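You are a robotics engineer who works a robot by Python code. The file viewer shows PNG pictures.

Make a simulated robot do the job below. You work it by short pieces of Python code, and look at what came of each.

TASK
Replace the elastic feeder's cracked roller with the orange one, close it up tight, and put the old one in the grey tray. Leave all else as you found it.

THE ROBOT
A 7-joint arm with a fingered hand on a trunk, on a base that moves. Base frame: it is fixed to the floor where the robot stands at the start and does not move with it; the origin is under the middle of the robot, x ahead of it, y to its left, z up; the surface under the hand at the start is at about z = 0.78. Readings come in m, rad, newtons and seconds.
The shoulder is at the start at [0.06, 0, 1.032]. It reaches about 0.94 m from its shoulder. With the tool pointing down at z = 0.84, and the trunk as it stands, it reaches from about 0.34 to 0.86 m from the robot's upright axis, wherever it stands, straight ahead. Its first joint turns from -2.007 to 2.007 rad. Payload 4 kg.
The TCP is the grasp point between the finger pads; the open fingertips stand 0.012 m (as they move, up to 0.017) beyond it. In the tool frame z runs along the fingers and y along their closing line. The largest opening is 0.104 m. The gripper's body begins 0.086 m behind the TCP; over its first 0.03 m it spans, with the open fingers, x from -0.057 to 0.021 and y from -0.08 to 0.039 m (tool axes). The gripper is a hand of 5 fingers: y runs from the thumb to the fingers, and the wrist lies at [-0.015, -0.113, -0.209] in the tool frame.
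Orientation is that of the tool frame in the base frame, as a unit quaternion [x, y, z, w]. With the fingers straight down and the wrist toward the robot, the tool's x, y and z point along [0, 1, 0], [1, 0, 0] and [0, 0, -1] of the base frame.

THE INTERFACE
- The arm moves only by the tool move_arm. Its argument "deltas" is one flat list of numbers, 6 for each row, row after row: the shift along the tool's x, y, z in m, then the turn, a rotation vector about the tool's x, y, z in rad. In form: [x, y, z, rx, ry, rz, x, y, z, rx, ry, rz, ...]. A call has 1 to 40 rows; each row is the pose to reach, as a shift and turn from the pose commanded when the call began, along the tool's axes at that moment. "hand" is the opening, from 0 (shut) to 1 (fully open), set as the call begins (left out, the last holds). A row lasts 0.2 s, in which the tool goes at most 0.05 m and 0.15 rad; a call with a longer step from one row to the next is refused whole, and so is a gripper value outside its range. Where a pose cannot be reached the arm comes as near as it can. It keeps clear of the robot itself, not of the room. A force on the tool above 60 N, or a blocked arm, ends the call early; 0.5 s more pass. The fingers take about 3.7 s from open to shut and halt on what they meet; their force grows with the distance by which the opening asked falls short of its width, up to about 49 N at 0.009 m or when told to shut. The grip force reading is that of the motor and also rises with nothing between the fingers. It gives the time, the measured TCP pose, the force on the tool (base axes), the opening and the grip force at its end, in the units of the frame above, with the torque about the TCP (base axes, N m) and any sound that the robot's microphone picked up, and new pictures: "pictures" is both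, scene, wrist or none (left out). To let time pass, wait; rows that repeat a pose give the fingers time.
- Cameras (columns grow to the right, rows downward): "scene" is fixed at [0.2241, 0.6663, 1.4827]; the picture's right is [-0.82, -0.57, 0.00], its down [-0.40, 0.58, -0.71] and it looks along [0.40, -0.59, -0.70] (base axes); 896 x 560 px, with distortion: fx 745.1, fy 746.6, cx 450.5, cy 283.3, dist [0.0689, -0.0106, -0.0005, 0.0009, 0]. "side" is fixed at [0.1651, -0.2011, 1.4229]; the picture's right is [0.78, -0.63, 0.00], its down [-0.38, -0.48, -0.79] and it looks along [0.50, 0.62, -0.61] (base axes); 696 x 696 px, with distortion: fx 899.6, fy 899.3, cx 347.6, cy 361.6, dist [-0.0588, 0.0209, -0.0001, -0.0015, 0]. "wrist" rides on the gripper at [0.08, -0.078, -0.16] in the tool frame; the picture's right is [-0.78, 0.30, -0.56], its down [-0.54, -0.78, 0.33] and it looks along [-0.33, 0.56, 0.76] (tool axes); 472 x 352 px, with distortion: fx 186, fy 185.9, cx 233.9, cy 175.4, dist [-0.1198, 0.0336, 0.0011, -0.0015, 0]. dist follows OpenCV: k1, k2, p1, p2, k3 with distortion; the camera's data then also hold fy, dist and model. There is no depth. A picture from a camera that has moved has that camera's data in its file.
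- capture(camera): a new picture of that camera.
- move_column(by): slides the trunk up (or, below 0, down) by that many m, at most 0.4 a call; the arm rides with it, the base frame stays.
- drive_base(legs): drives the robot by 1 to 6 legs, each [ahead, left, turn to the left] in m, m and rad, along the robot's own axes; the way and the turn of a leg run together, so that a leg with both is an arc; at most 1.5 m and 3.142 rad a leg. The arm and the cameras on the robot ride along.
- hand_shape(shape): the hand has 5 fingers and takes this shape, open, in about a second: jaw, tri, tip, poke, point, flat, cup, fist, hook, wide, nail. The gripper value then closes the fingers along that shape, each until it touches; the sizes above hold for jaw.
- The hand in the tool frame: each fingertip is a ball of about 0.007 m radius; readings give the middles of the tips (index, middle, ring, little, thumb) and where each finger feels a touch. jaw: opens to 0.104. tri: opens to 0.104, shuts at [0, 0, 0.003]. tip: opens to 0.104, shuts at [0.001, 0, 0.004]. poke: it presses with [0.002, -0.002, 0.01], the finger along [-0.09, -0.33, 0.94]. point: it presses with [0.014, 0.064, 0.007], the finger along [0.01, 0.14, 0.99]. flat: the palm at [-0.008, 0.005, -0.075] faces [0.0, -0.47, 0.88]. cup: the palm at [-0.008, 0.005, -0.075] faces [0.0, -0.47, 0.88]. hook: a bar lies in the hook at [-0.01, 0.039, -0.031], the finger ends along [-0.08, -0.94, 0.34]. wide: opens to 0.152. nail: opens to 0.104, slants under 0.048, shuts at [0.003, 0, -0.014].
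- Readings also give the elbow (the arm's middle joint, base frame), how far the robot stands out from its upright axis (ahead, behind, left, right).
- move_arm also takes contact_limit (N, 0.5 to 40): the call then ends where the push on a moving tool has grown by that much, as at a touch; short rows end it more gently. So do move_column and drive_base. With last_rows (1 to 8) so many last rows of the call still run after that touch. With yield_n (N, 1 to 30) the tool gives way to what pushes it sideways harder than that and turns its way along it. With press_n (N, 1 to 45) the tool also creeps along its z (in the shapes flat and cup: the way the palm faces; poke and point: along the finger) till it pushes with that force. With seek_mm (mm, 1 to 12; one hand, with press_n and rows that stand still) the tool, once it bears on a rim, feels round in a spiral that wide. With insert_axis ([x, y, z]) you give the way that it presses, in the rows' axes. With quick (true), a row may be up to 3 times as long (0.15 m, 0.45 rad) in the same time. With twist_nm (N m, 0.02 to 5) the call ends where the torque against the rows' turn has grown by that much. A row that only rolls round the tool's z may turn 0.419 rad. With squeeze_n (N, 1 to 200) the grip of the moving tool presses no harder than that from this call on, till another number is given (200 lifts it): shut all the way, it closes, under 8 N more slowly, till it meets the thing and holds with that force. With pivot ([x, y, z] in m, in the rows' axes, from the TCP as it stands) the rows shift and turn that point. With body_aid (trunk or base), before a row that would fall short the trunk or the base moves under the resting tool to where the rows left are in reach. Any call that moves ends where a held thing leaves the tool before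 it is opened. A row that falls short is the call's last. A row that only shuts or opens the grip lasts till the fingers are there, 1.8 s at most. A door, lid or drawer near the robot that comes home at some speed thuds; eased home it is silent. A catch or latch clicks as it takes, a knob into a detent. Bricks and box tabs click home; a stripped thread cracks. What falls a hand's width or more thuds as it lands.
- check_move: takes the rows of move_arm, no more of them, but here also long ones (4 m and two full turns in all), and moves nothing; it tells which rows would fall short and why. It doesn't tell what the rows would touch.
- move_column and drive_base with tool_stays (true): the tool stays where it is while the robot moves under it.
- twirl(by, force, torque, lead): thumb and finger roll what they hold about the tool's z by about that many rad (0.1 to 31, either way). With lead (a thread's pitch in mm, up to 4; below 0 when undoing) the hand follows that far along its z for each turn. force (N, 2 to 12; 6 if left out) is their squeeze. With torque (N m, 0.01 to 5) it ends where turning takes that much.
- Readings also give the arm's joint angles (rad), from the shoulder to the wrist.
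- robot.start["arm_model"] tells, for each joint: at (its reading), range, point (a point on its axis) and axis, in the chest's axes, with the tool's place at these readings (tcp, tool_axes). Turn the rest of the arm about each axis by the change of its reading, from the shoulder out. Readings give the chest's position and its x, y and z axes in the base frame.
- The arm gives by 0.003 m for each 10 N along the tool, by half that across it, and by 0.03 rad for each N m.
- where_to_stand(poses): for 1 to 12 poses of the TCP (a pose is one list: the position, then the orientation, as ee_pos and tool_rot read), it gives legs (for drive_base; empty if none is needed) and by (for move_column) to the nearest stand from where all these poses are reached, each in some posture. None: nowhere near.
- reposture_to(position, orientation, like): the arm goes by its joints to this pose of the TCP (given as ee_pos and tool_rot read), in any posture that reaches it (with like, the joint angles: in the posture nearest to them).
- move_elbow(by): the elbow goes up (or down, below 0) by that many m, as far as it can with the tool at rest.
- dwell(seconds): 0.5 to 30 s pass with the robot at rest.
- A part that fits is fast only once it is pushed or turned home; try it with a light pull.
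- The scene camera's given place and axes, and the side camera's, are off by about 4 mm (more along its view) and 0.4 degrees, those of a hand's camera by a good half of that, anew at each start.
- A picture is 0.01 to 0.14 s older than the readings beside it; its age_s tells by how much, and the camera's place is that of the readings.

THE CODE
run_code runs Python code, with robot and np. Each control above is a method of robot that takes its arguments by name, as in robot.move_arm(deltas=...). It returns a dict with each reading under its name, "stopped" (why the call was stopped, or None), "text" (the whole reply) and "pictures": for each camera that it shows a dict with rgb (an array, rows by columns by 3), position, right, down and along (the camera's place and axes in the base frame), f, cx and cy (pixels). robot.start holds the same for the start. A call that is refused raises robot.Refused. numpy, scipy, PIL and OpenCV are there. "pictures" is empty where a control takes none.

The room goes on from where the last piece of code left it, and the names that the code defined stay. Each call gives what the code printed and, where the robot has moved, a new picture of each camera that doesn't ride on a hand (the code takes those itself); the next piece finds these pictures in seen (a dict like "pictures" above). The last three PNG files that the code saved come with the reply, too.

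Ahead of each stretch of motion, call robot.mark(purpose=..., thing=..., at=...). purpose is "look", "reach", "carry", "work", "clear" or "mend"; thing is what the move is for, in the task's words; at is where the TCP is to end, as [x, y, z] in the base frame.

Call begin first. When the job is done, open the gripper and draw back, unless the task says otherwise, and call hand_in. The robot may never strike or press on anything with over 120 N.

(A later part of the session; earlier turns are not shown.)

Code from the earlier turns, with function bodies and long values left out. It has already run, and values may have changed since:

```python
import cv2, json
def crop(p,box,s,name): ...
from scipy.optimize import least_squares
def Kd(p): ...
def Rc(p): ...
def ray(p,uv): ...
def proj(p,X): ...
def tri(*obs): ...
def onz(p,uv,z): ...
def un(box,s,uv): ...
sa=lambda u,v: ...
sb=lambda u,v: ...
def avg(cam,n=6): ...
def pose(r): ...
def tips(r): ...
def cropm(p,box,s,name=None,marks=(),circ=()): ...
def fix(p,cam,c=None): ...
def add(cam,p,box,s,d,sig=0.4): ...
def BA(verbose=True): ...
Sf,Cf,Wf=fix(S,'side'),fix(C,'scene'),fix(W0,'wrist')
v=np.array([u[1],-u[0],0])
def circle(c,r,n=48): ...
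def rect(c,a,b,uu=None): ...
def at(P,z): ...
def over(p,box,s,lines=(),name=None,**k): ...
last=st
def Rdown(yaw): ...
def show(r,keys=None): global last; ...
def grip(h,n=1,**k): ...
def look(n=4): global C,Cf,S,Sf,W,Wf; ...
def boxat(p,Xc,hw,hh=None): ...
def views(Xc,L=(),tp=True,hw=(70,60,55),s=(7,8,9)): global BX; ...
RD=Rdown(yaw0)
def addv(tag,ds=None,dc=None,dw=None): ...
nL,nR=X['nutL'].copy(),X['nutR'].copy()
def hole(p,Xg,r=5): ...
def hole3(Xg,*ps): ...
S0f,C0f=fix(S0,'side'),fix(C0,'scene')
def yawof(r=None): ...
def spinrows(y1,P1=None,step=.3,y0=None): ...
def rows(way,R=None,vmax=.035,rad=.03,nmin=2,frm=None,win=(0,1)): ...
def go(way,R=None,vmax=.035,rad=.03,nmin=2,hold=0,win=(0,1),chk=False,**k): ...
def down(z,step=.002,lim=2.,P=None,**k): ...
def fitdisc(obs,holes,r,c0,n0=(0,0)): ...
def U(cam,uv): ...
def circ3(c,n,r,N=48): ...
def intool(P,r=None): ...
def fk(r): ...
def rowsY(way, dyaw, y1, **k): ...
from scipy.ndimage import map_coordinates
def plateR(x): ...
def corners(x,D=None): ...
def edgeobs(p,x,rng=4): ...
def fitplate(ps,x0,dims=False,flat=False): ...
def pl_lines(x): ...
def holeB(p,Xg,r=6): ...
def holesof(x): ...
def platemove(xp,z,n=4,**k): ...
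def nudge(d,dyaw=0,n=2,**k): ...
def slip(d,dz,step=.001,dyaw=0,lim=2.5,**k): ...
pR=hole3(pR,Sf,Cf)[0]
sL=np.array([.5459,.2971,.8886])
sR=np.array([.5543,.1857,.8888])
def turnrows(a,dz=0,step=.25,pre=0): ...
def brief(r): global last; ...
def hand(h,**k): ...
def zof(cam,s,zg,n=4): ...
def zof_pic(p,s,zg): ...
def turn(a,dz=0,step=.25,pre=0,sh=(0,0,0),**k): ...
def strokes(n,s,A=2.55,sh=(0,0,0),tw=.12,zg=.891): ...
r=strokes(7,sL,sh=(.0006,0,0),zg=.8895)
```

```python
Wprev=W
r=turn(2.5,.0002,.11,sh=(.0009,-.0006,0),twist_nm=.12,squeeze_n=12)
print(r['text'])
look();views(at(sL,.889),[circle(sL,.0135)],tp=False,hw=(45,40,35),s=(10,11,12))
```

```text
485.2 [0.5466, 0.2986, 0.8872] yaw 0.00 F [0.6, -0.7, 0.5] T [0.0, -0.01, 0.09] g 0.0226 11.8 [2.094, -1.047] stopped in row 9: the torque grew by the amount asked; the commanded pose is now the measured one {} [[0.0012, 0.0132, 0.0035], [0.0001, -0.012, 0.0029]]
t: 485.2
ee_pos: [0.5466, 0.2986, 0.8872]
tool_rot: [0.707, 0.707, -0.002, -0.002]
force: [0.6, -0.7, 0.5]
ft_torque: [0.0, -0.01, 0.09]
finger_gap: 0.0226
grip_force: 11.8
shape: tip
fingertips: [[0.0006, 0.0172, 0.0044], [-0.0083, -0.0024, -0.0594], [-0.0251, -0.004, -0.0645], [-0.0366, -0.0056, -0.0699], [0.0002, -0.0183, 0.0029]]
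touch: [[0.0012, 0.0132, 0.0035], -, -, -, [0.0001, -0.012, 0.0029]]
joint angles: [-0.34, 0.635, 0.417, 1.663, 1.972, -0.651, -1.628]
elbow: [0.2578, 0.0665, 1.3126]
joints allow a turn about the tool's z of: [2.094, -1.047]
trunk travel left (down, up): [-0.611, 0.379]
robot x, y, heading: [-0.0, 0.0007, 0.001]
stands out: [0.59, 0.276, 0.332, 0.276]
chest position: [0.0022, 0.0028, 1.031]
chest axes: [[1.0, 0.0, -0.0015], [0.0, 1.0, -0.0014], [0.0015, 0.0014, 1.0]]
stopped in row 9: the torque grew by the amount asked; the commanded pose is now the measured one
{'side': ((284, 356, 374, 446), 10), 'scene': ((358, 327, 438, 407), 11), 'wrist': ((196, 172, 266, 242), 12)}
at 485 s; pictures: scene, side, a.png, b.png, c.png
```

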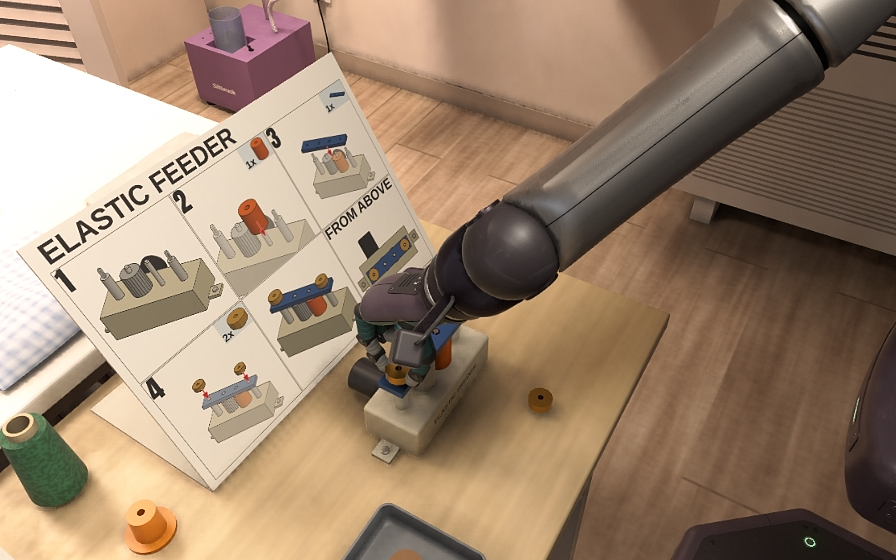

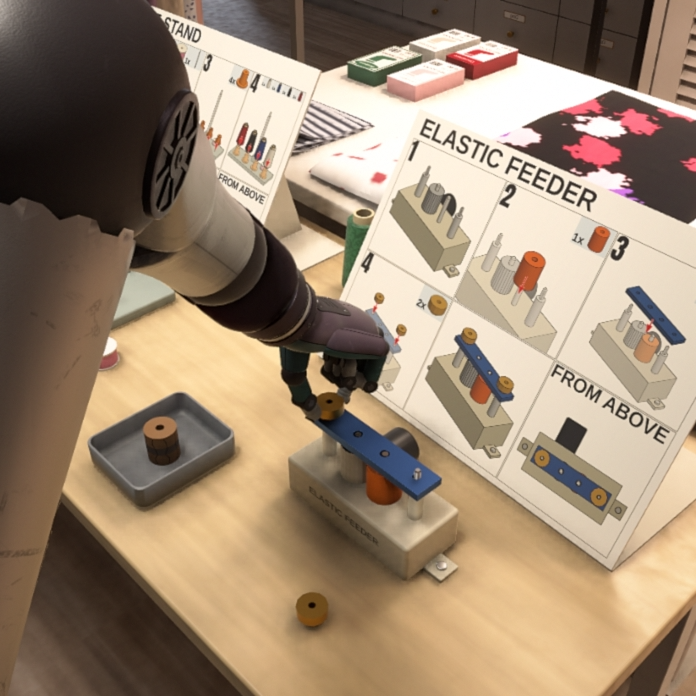

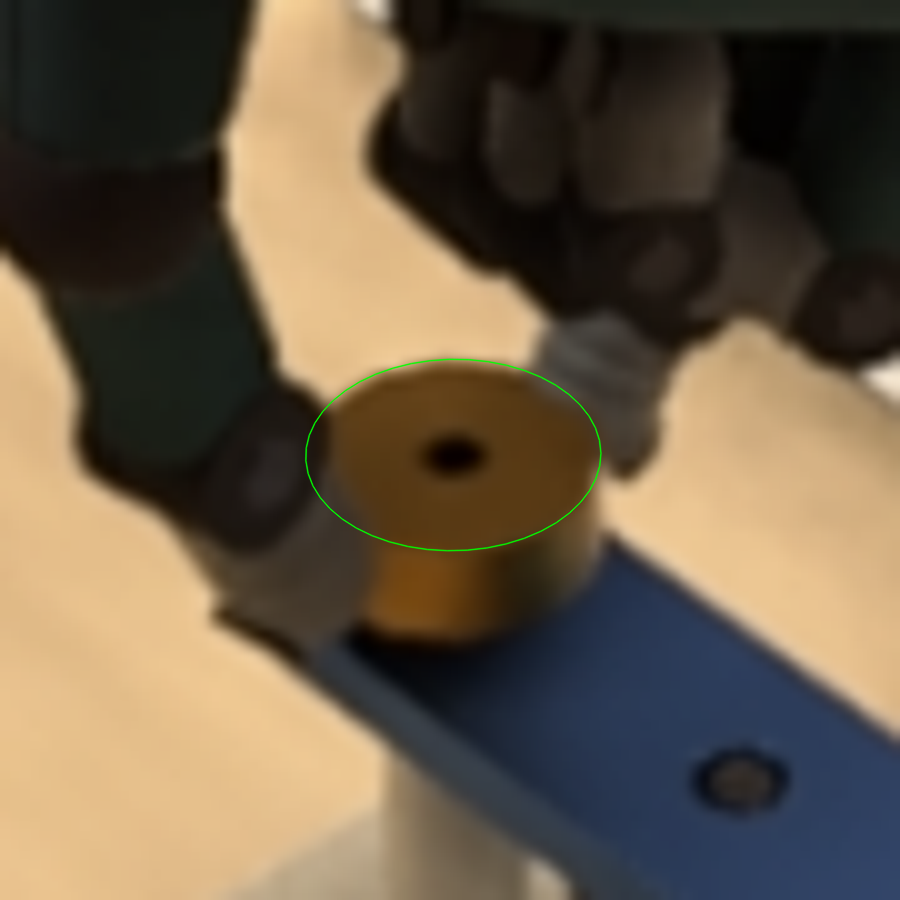

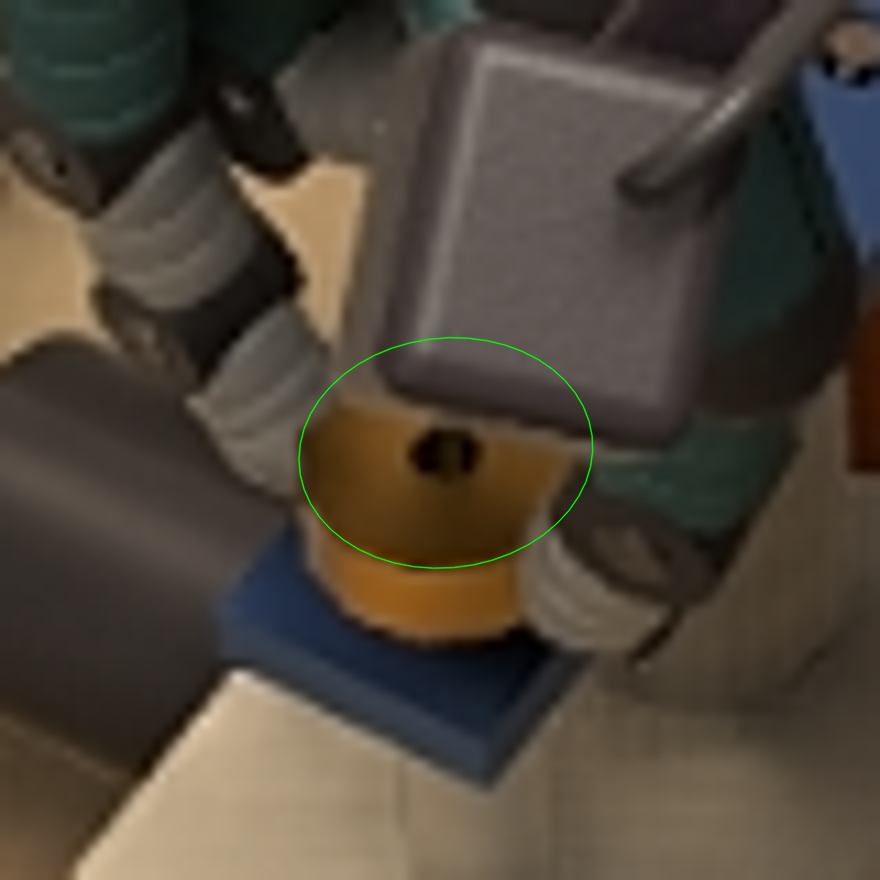

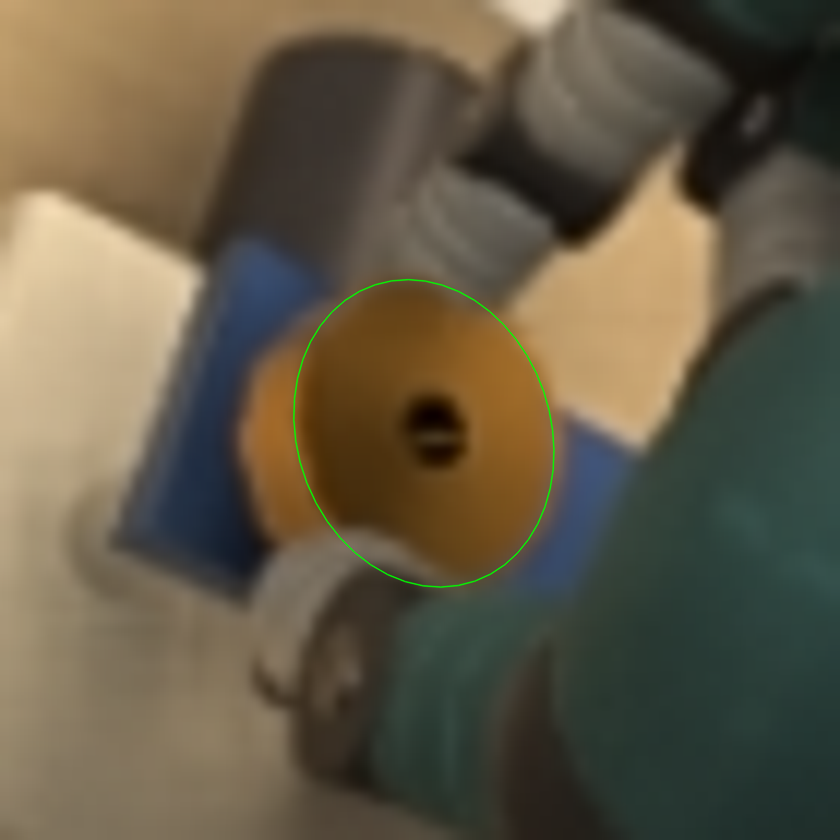

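```python
def phase(p,c,N=12,ex=True,v_=False):
    im=cv2.GaussianBlur(p['rgb'].astype(float),(0,0),.5);az=np.arctan2(*(np.array(p['position'])-c)[[1,0]]);yw=yawof()
    out=[]
    for zoff,cen in((0,az+np.pi),(-.0105,az),(0,az)):
        th=cen+np.radians(np.arange(-70,71,2.))
        if ex: th=th[np.abs(np.sin(th-yw))>.6]
        rs=np.arange(.011,.016,.00005);rr=[];ww=[]
        for t in th:
            q=proj(p,c+np.c_[rs*np.cos(t),rs*np.sin(t),0*rs+zoff])
            pr=np.array([map_coordinates(im[...,k],[q[:,1],q[:,0]],order=1) for k in range(3)])
            g=(np.gradient(pr,axis=1)**2).sum(0);rr.append(g@rs/g.sum());ww.append(np.sqrt(g.sum()))
        rr=np.array(rr)*1000
        A=np.c_[np.ones_like(th),np.cos(th),np.sin(th),np.cos(2*th),np.sin(2*th),np.cos(N*th),np.sin(N*th)]
        so=least_squares(lambda x:A@x-rr,np.linalg.lstsq(A,rr,rcond=None)[0],loss='cauchy',f_scale=.1)
        out.append((round(float(np.degrees(np.arctan2(so.x[6],so.x[5]))/N%(360/N)),1),round(float(np.hypot(*so.x[5:])),2),round(float(np.median(np.abs(so.fun))),2)))
    return out
for N in(10,12,14,16): print(N,phase(S0f,sL,N,False),phase(C0f,sL,N,False))
look(8)
print(phase(Sf,sL),phase(Wf,sL),zof_pic(Sf,sL,.8886))
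```

```text
10 [(32.4, 0.09, 0.06), (14.7, 0.05, 0.06), (33.6, 0.5, 0.08)] [(32.1, 0.04, 0.07), (13.9, 0.03, 0.05), (7.8, 0.14, 0.12)]
12 [(4.7, 0.13, 0.05), (6.8, 0.05, 0.04), (3.2, 0.35, 0.05)] [(4.7, 0.09, 0.07), (3.8, 0.13, 0.05), (6.1, 0.21, 0.08)]
14 [(16.5, 0.06, 0.07), (7.2, 0.02, 0.05), (8.9, 0.22, 0.1)] [(24.6, 0.04, 0.08), (6.8, 0.01, 0.06), (24.8, 0.14, 0.1)]
16 [(19.8, 0.03, 0.07), (8.2, 0.03, 0.05), (15.6, 0.16, 0.1)] [(3.3, 0.03, 0.07), (22.2, 0.02, 0.06), (16.5, 0.04, 0.13)]
[(25.5, 0.09, 0.05), (26.4, 0.27, 0.05), (6.0, 0.19, 0.04)] [(20.5, 0.03, 0.01), (23.4, 0.16, 0.01), (27.9, 0.23, 0.02)] (np.float64(0.8883), np.float64(0.06))
at 485 s; pictures: none, as the robot has not moved
```

```python
r=turn(.2,0,.05,twist_nm=.15)
look(8);print(phase(Sf,sL),phase(Wf,sL),r['fingertips'][0],r['fingertips'][4])
views(at(sL,.889),[],tp=False,hw=(45,40,35),s=(10,11,12))
```

```text
487.1 [0.5467, 0.2981, 0.8871] yaw -0.20 F [0.7, 0.7, 0.4] T [-0.01, 0.0, 0.16] g 0.0224 11.9 [1.92, -1.222] None {} [[-0.0002, 0.0128, 0.0038], [0.0008, -0.0134, 0.0031]]
[(19.8, 0.07, 0.05), (23.7, 0.14, 0.04), (11.0, 0.27, 0.12)] [(18.2, 0.07, 0.03), (16.7, 0.09, 0.03), (15.0, 0.2, 0.03)] [0.0001, 0.0176, 0.0041] [0.0002, -0.0183, 0.0029]
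{'side': ((284, 356, 374, 446), 10), 'scene': ((358, 327, 438, 407), 11), 'wrist': ((197, 172, 267, 242), 12)}
at 487 s; pictures: scene, side, a.png, b.png, c.png
```

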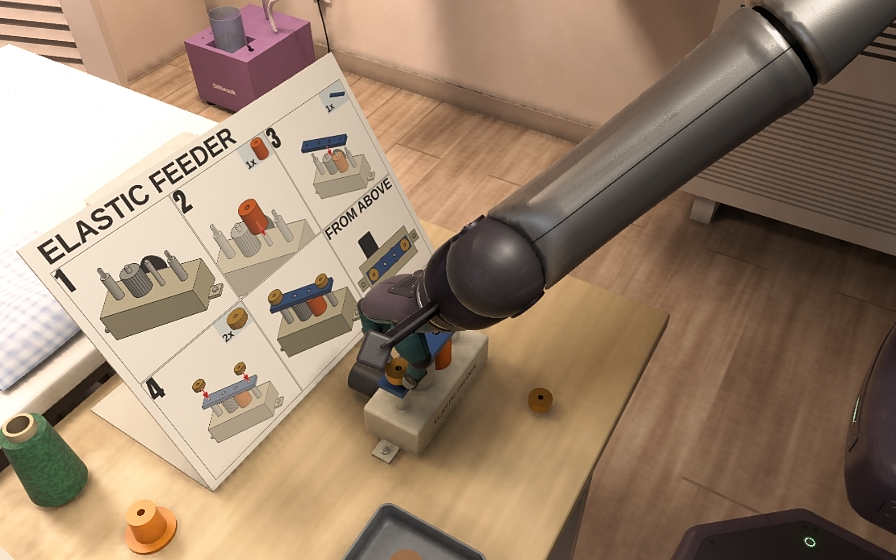

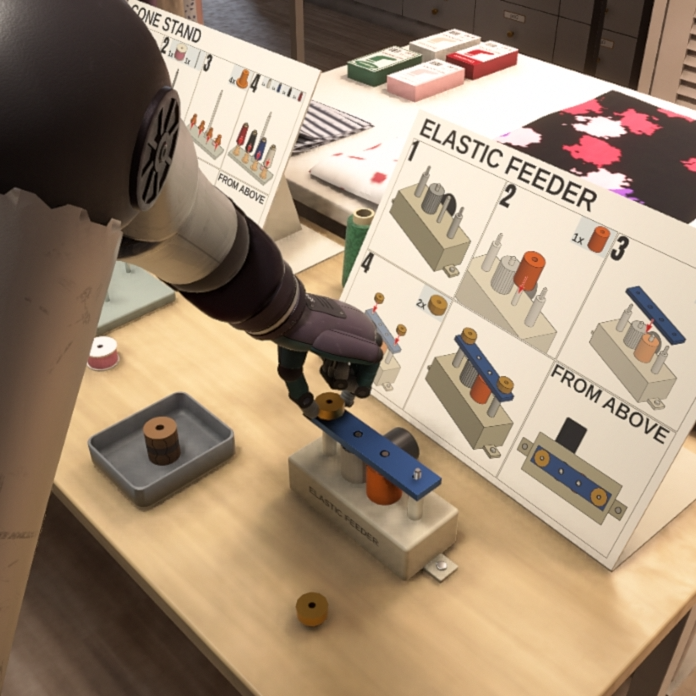

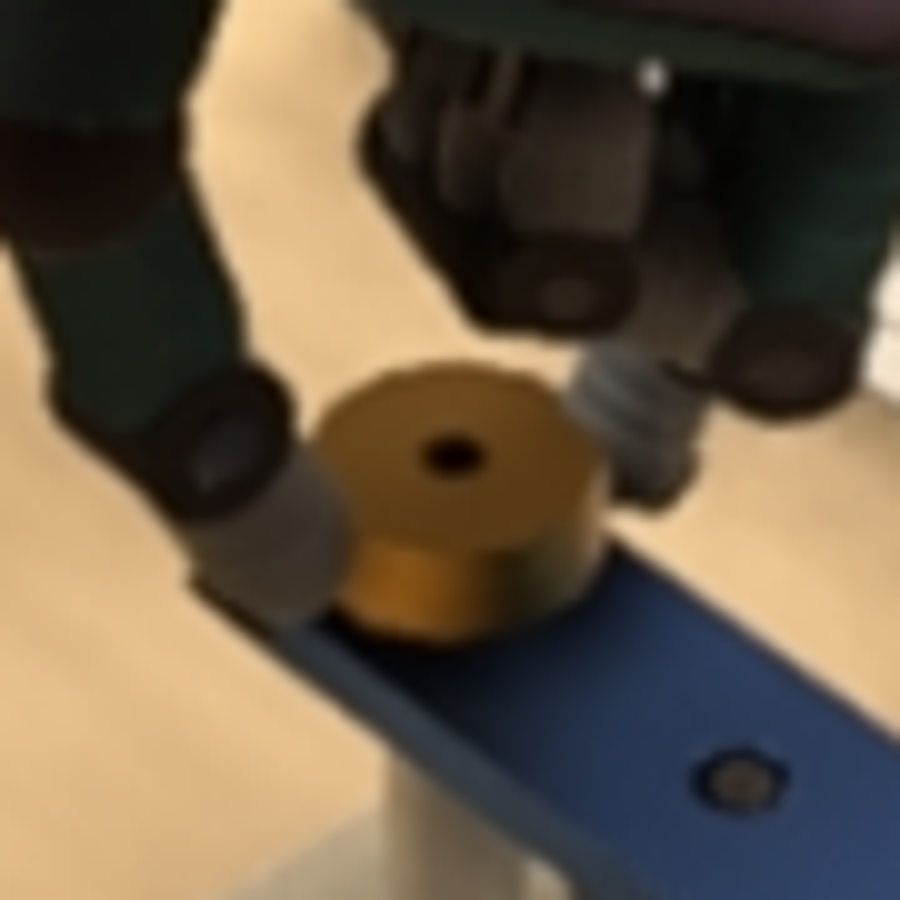

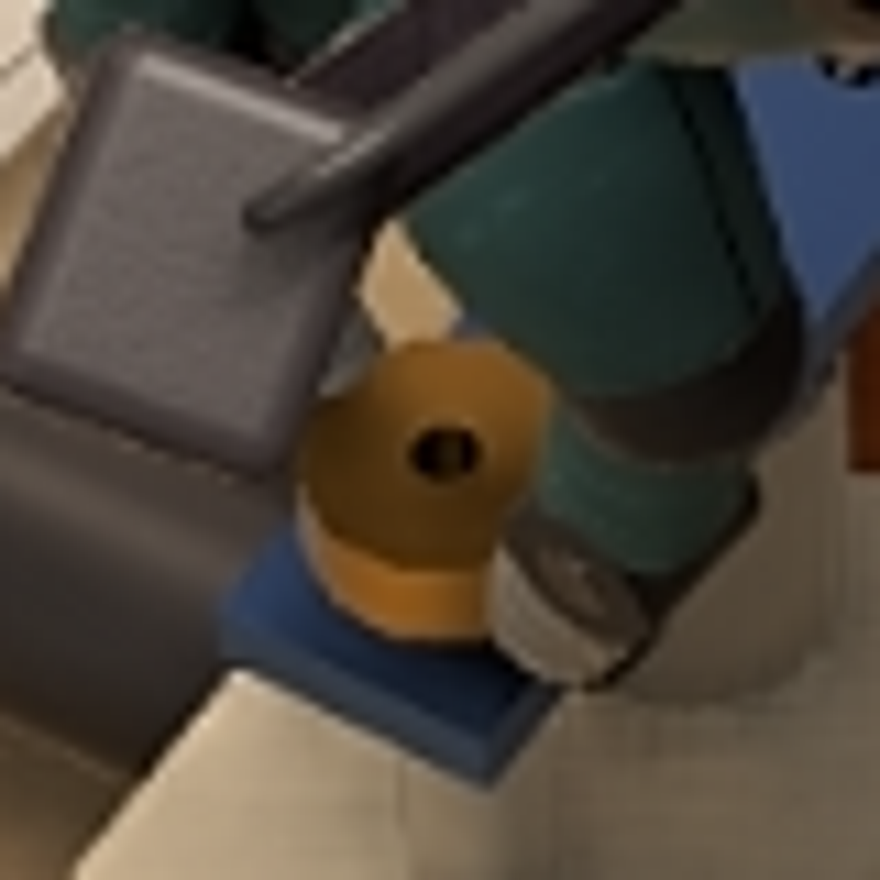

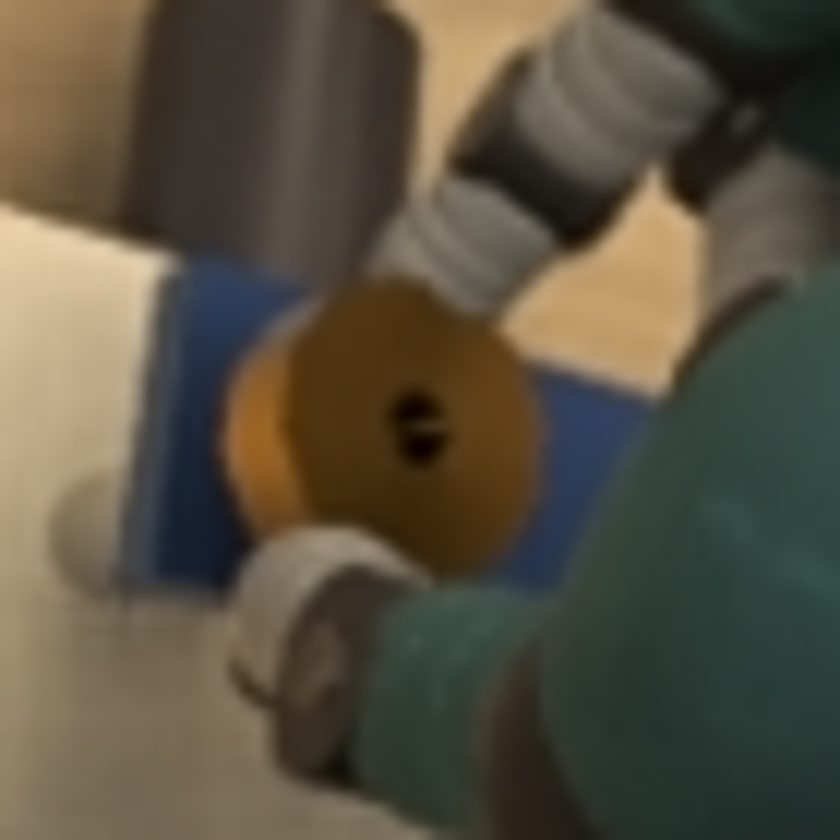

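```python
r=turn(.2,0,.05,twist_nm=.12)
look(8);print(phase(Sf,sL),phase(Wf,sL),r['fingertips'][0],r['fingertips'][4]);print(r['text'])
views(at(sL,.889),[],tp=False,hw=(45,40,35),s=(10,11,12))
```

```text
488.6 [0.5466, 0.2987, 0.8872] yaw -0.39 F [1.9, -0.7, -1.3] T [0.0, -0.05, 0.19] g 0.0223 11.9 [1.745, -1.396] None {} [[-0.0017, 0.0141, 0.0042], [-0.0008, -0.0127, 0.0023]]
[(14.2, 0.24, 0.08), (10.8, 0.12, 0.04), (9.8, 0.18, 0.06)] [(9.2, 0.04, 0.02), (13.5, 0.14, 0.02), (18.5, 0.14, 0.03)] [0.0001, 0.0176, 0.0041] [-0.0004, -0.0181, 0.0015]
t: 488.6
ee_pos: [0.5466, 0.2987, 0.8872]
tool_rot: [0.831, 0.556, -0.002, -0.002]
force: [1.9, -0.7, -1.3]
ft_torque: [0.0, -0.05, 0.19]
finger_gap: 0.0223
grip_force: 11.9
shape: tip
fingertips: [[0.0001, 0.0176, 0.0041], [-0.0083, -0.0024, -0.0594], [-0.0251, -0.004, -0.0645], [-0.0366, -0.0056, -0.0699], [-0.0004, -0.0181, 0.0015]]
touch: [[-0.0017, 0.0141, 0.0042], -, -, -, [-0.0008, -0.0127, 0.0023]]
joint angles: [-0.459, 0.695, 0.368, 1.546, 2.058, -0.939, -1.349]
elbow: [0.2609, 0.0993, 1.2992]
joints allow a turn about the tool's z of: [1.745, -1.396]
trunk travel left (down, up): [-0.611, 0.379]
robot x, y, heading: [-0.0, 0.0007, 0.001]
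stands out: [0.591, 0.276, 0.378, 0.276]
chest position: [0.0024, 0.003, 1.031]
chest axes: [[1.0, -0.0001, -0.0018], [0.0001, 1.0, -0.0015], [0.0018, 0.0015, 1.0]]
{'side': ((284, 356, 374, 446), 10), 'scene': ((358, 327, 438, 407), 11), 'wrist': ((198, 171, 268, 241), 12)}
at 489 s; pictures: scene, side, a.png, b.png, c.png
```

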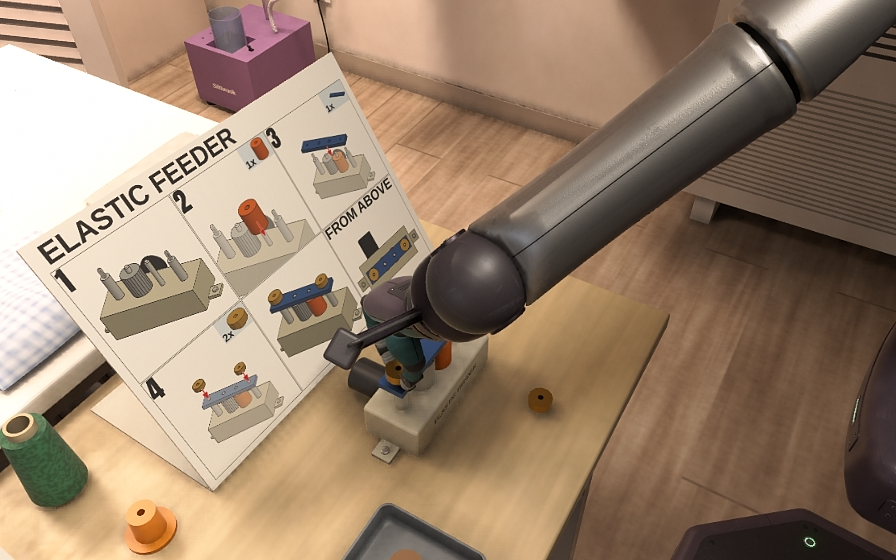

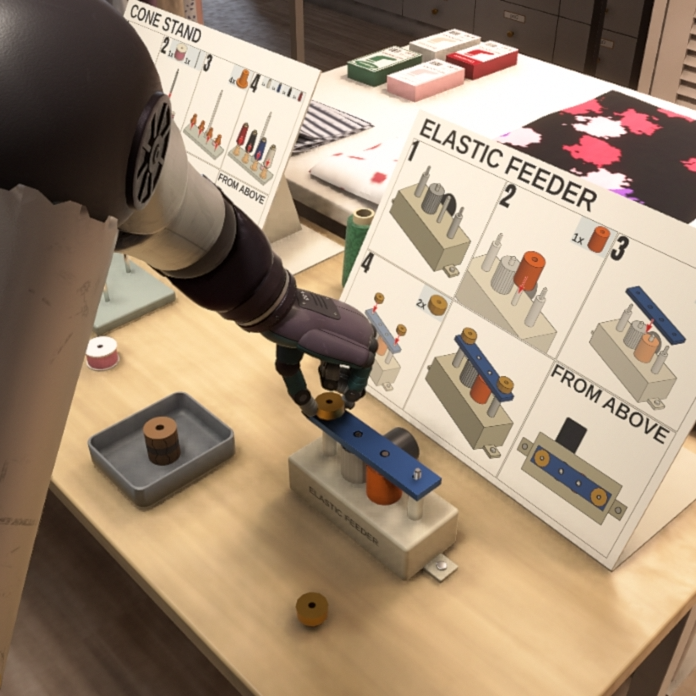

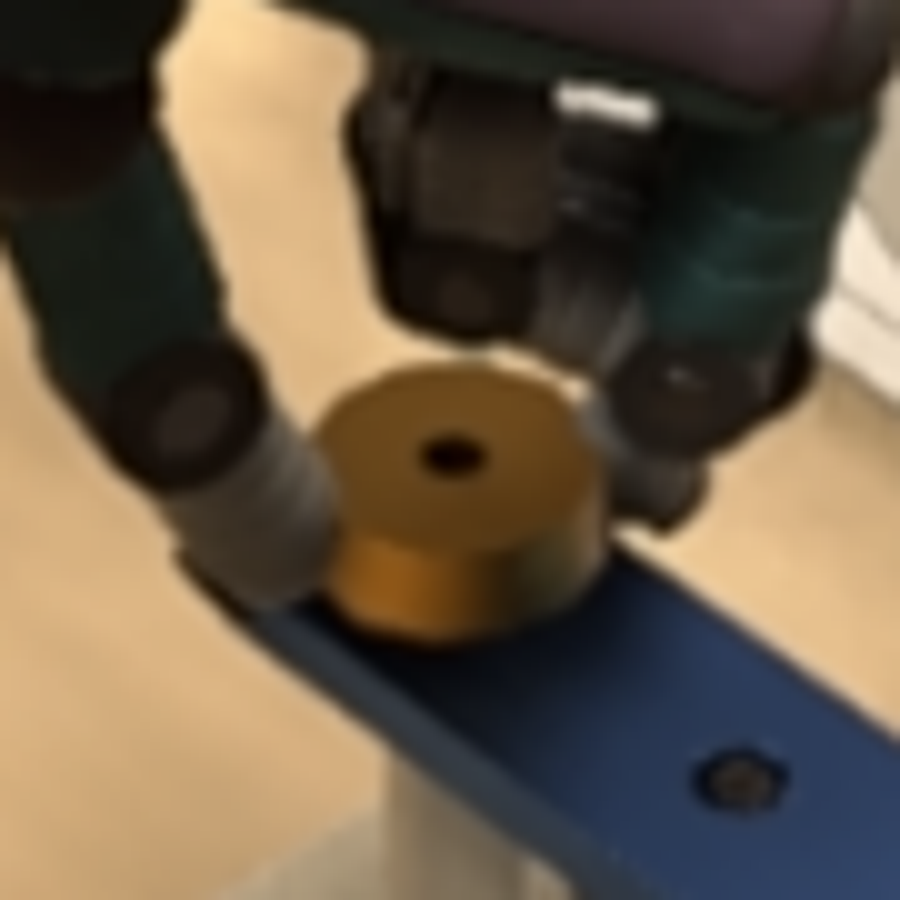

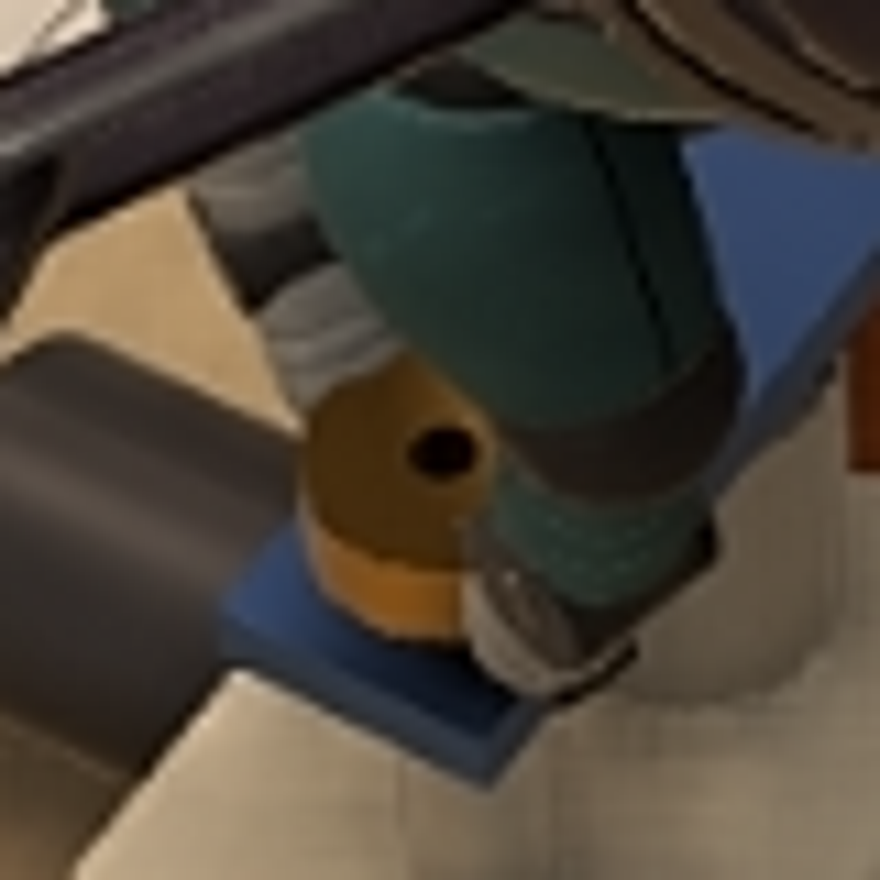

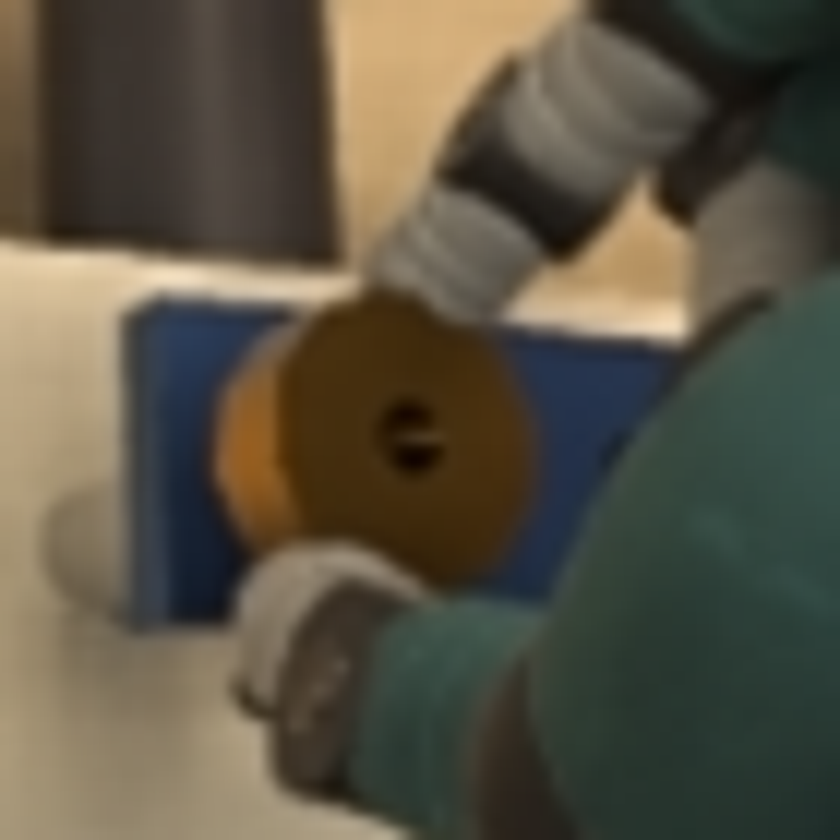

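```python
r=turn(.2,0,.05,twist_nm=.1)
look(8);print(phase(Sf,sL),phase(Wf,sL),zof_pic(Sf,sL,.8886));print(r['text'][-300:])
over(Sf,boxat(Sf,sL,45),10,[],'a.png');over(Wf,boxat(Wf,sL,35),12,[],'c.png')
```

```text
490.1 [0.5467, 0.2982, 0.8873] yaw -0.59 F [2.8, -0.7, -0.3] T [0.0, -0.04, 0.29] g 0.0224 11.9 [1.571, -1.571] None {} [[-0.0001, 0.014, 0.0033], [-0.0003, -0.0127, 0.0022]]
[(13.9, 0.4, 0.15), (3.9, 0.19, 0.04), (7.2, 0.25, 0.05)] [(2.9, 0.08, 0.01), (4.0, 0.13, 0.03), (8.3, 0.18, 0.04)] (np.float64(0.88825), np.float64(0.11))
 allow a turn about the tool's z of: [1.571, -1.571]
trunk travel left (down, up): [-0.611, 0.379]
robot x, y, heading: [-0.0, 0.0007, 0.001]
stands out: [0.589, 0.276, 0.403, 0.276]
chest position: [0.0025, 0.0032, 1.031]
chest axes: [[1.0, 0.0, -0.0019], [0.0, 1.0, -0.0017], [0.0019, 0.0017, 1.0]]
at 490 s; pictures: scene, side, a.png, c.png
```

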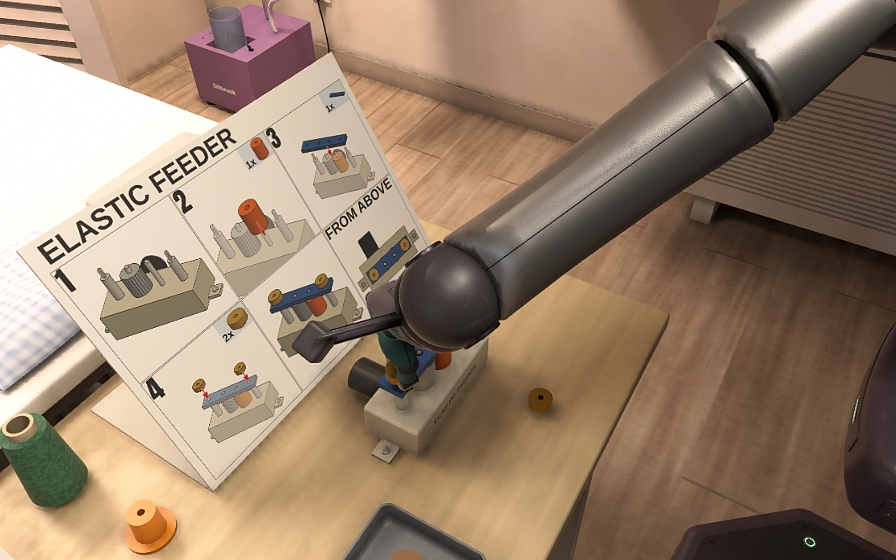

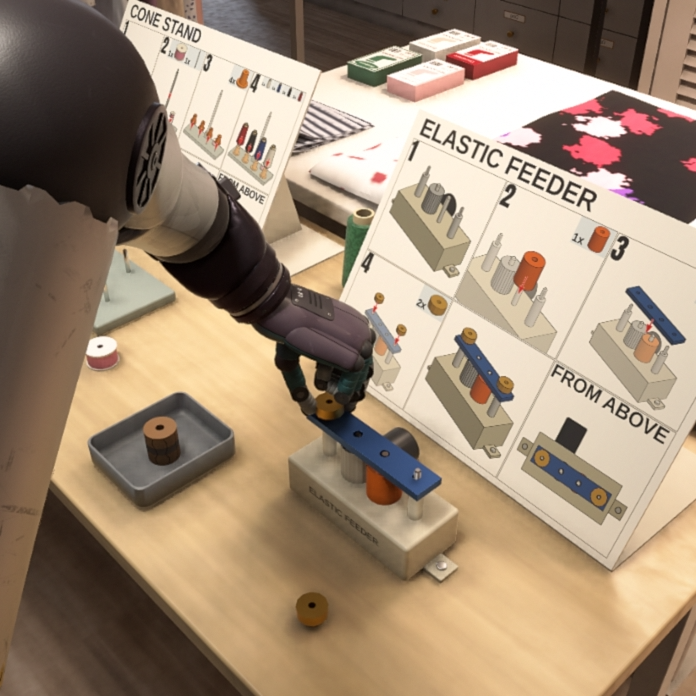

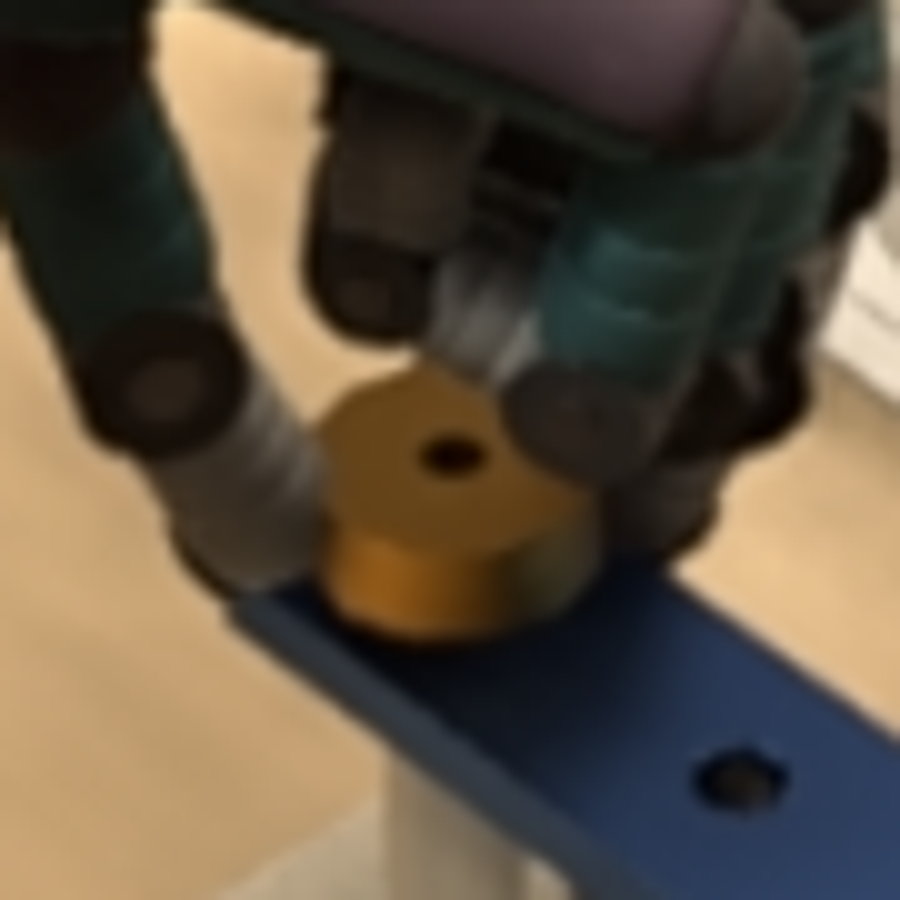

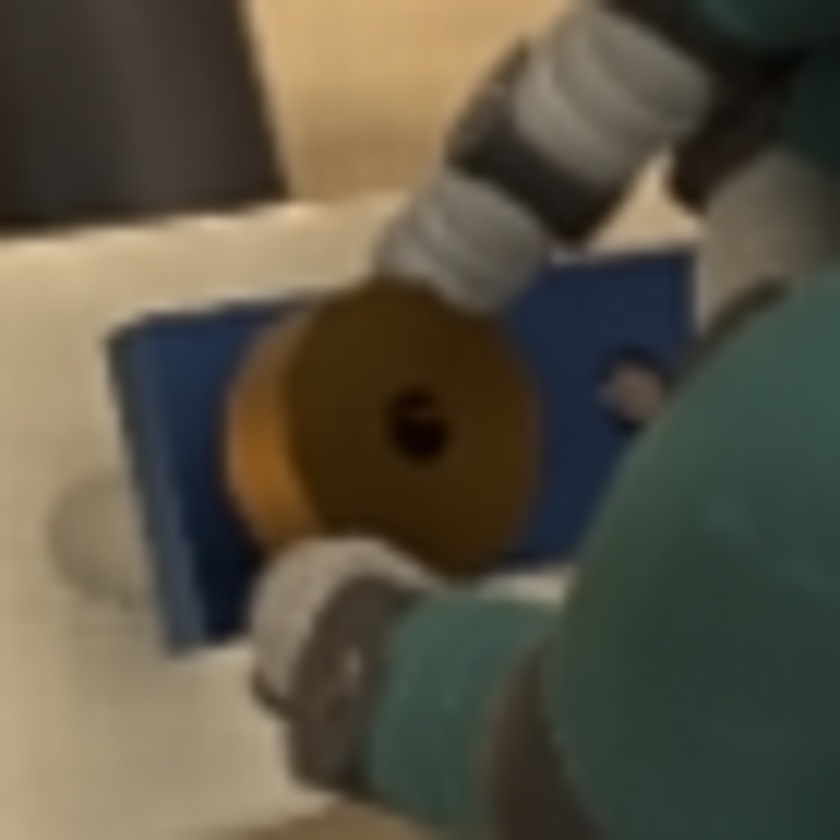

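```python
robot.mark(purpose='clear',thing='left thumb nut',at=at(nL,.92).tolist())
grip(.40)
robot.mark(purpose='reach',thing='right thumb nut',at=at(pR,.7937).tolist())
p=pose(last)[0];tg=pR+v*.0007
go([at(p,.93),at(tg,.93),at(tg,.810)],RD,rad=.05,win=(.15,.9),chk=True)
go([at(tg,.7938)],RD,nmin=4,hand=.34)
look();views(pR,[circle(pR,.0135)],hw=(45,40,35),s=(10,11,12))
hw_=hole(Wf,pR);print(hw_,intool(onz(Wf,hw_,pR[2])),intool(pR))
print(zof_pic(Cf,sL,.8886),phase(Cf,sL,12,False))
```

```text
{'stopped': None, 't': 491.5, 'ee_pos': [0.5461, 0.2983, 0.8872], 'tool_rot': [0.885, 0.466, -0.002, 0.0], 'force': [0.1, 0.3, 0.1], 'mean force': [0.94, 0.18, -0.02], 'ft_torque': [-0.04, -0.03, 0.01], 'finger_gap': 0.0422, 'grip_force': 0.1, 'shape': 'tip', 'fingertips': [[-0.0004, 0.0284, 0.0042], [-0.0085, -0.0034, -0.0484], [-0.0254, -0.0064, -0.0566], [-0.0374, -0.0074, -0.0631], [-0.0008, -0.0284, 0.0033]], 'joint angles': [-0.506, 0.74, 0.349, 1.459, 2.122, -1.093, -1.229], "joints allow a turn about the tool's z of": [1.571, -1.571]}
{'stopped': None, 't': 494.7, 'ee_pos': [0.4372, 0.1854, 0.8103], 'tool_rot': [0.679, 0.734, 0.0, -0.001], 'force': [-0.1, -0.2, 0.0], 'ft_torque': [0.0, -0.02, 0.0], 'finger_gap': 0.0421, 'grip_force': 0.1, 'shape': 'tip', 'fingertips': [[-0.0004, 0.0284, 0.0042], [-0.0085, -0.0034, -0.0484], [-0.0255, -0.0084, -0.0551], [-0.0357, -0.0076, -0.0614], [-0.0008, -0.0284, 0.0033]], 'joint angles': [-0.271, 0.511, 0.304, 2.224, 1.127, -0.431, -0.799], "joints allow a turn about the tool's z of": [5.585, -4.363]}
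{'stopped': None, 't': 496.0, 'ee_pos': [0.4401, 0.1817, 0.7926], 'tool_rot': [0.68, 0.733, -0.001, -0.002], 'force': [0.6, 0.0, -0.5], 'ft_torque': [0.01, 0.0, -0.03], 'finger_gap': 0.0338, 'grip_force': 0.1, 'shape': 'tip', 'fingertips': [[0.0, 0.0245, 0.0038], [-0.0079, -0.0036, -0.0472], [-0.0255, -0.0084, -0.0551], [-0.0374, -0.0074, -0.0611], [-0.0003, -0.0258, 0.0031]], 'joint angles': [-0.243, 0.572, 0.321, 2.222, 1.019, -0.471, -0.71], "joints allow a turn about the tool's z of": [5.585, -4.363]}
{'side': ((267, 560, 357, 650), 10), 'scene': ((500, 357, 580, 437), 11), 'wrist': ((197, 172, 267, 242), 12)}
[229.4822 207.8361] [ 0.0037 -0.0049 -0.0033] [ 0.0016 -0.0025 -0.0033]
(np.float64(0.8885), np.float64(0.02)) [(8.1, 0.09, 0.06), (5.5, 0.12, 0.05), (8.2, 0.23, 0.11)]
at 496 s; pictures: scene, side, a.png, b.png, c.png
```

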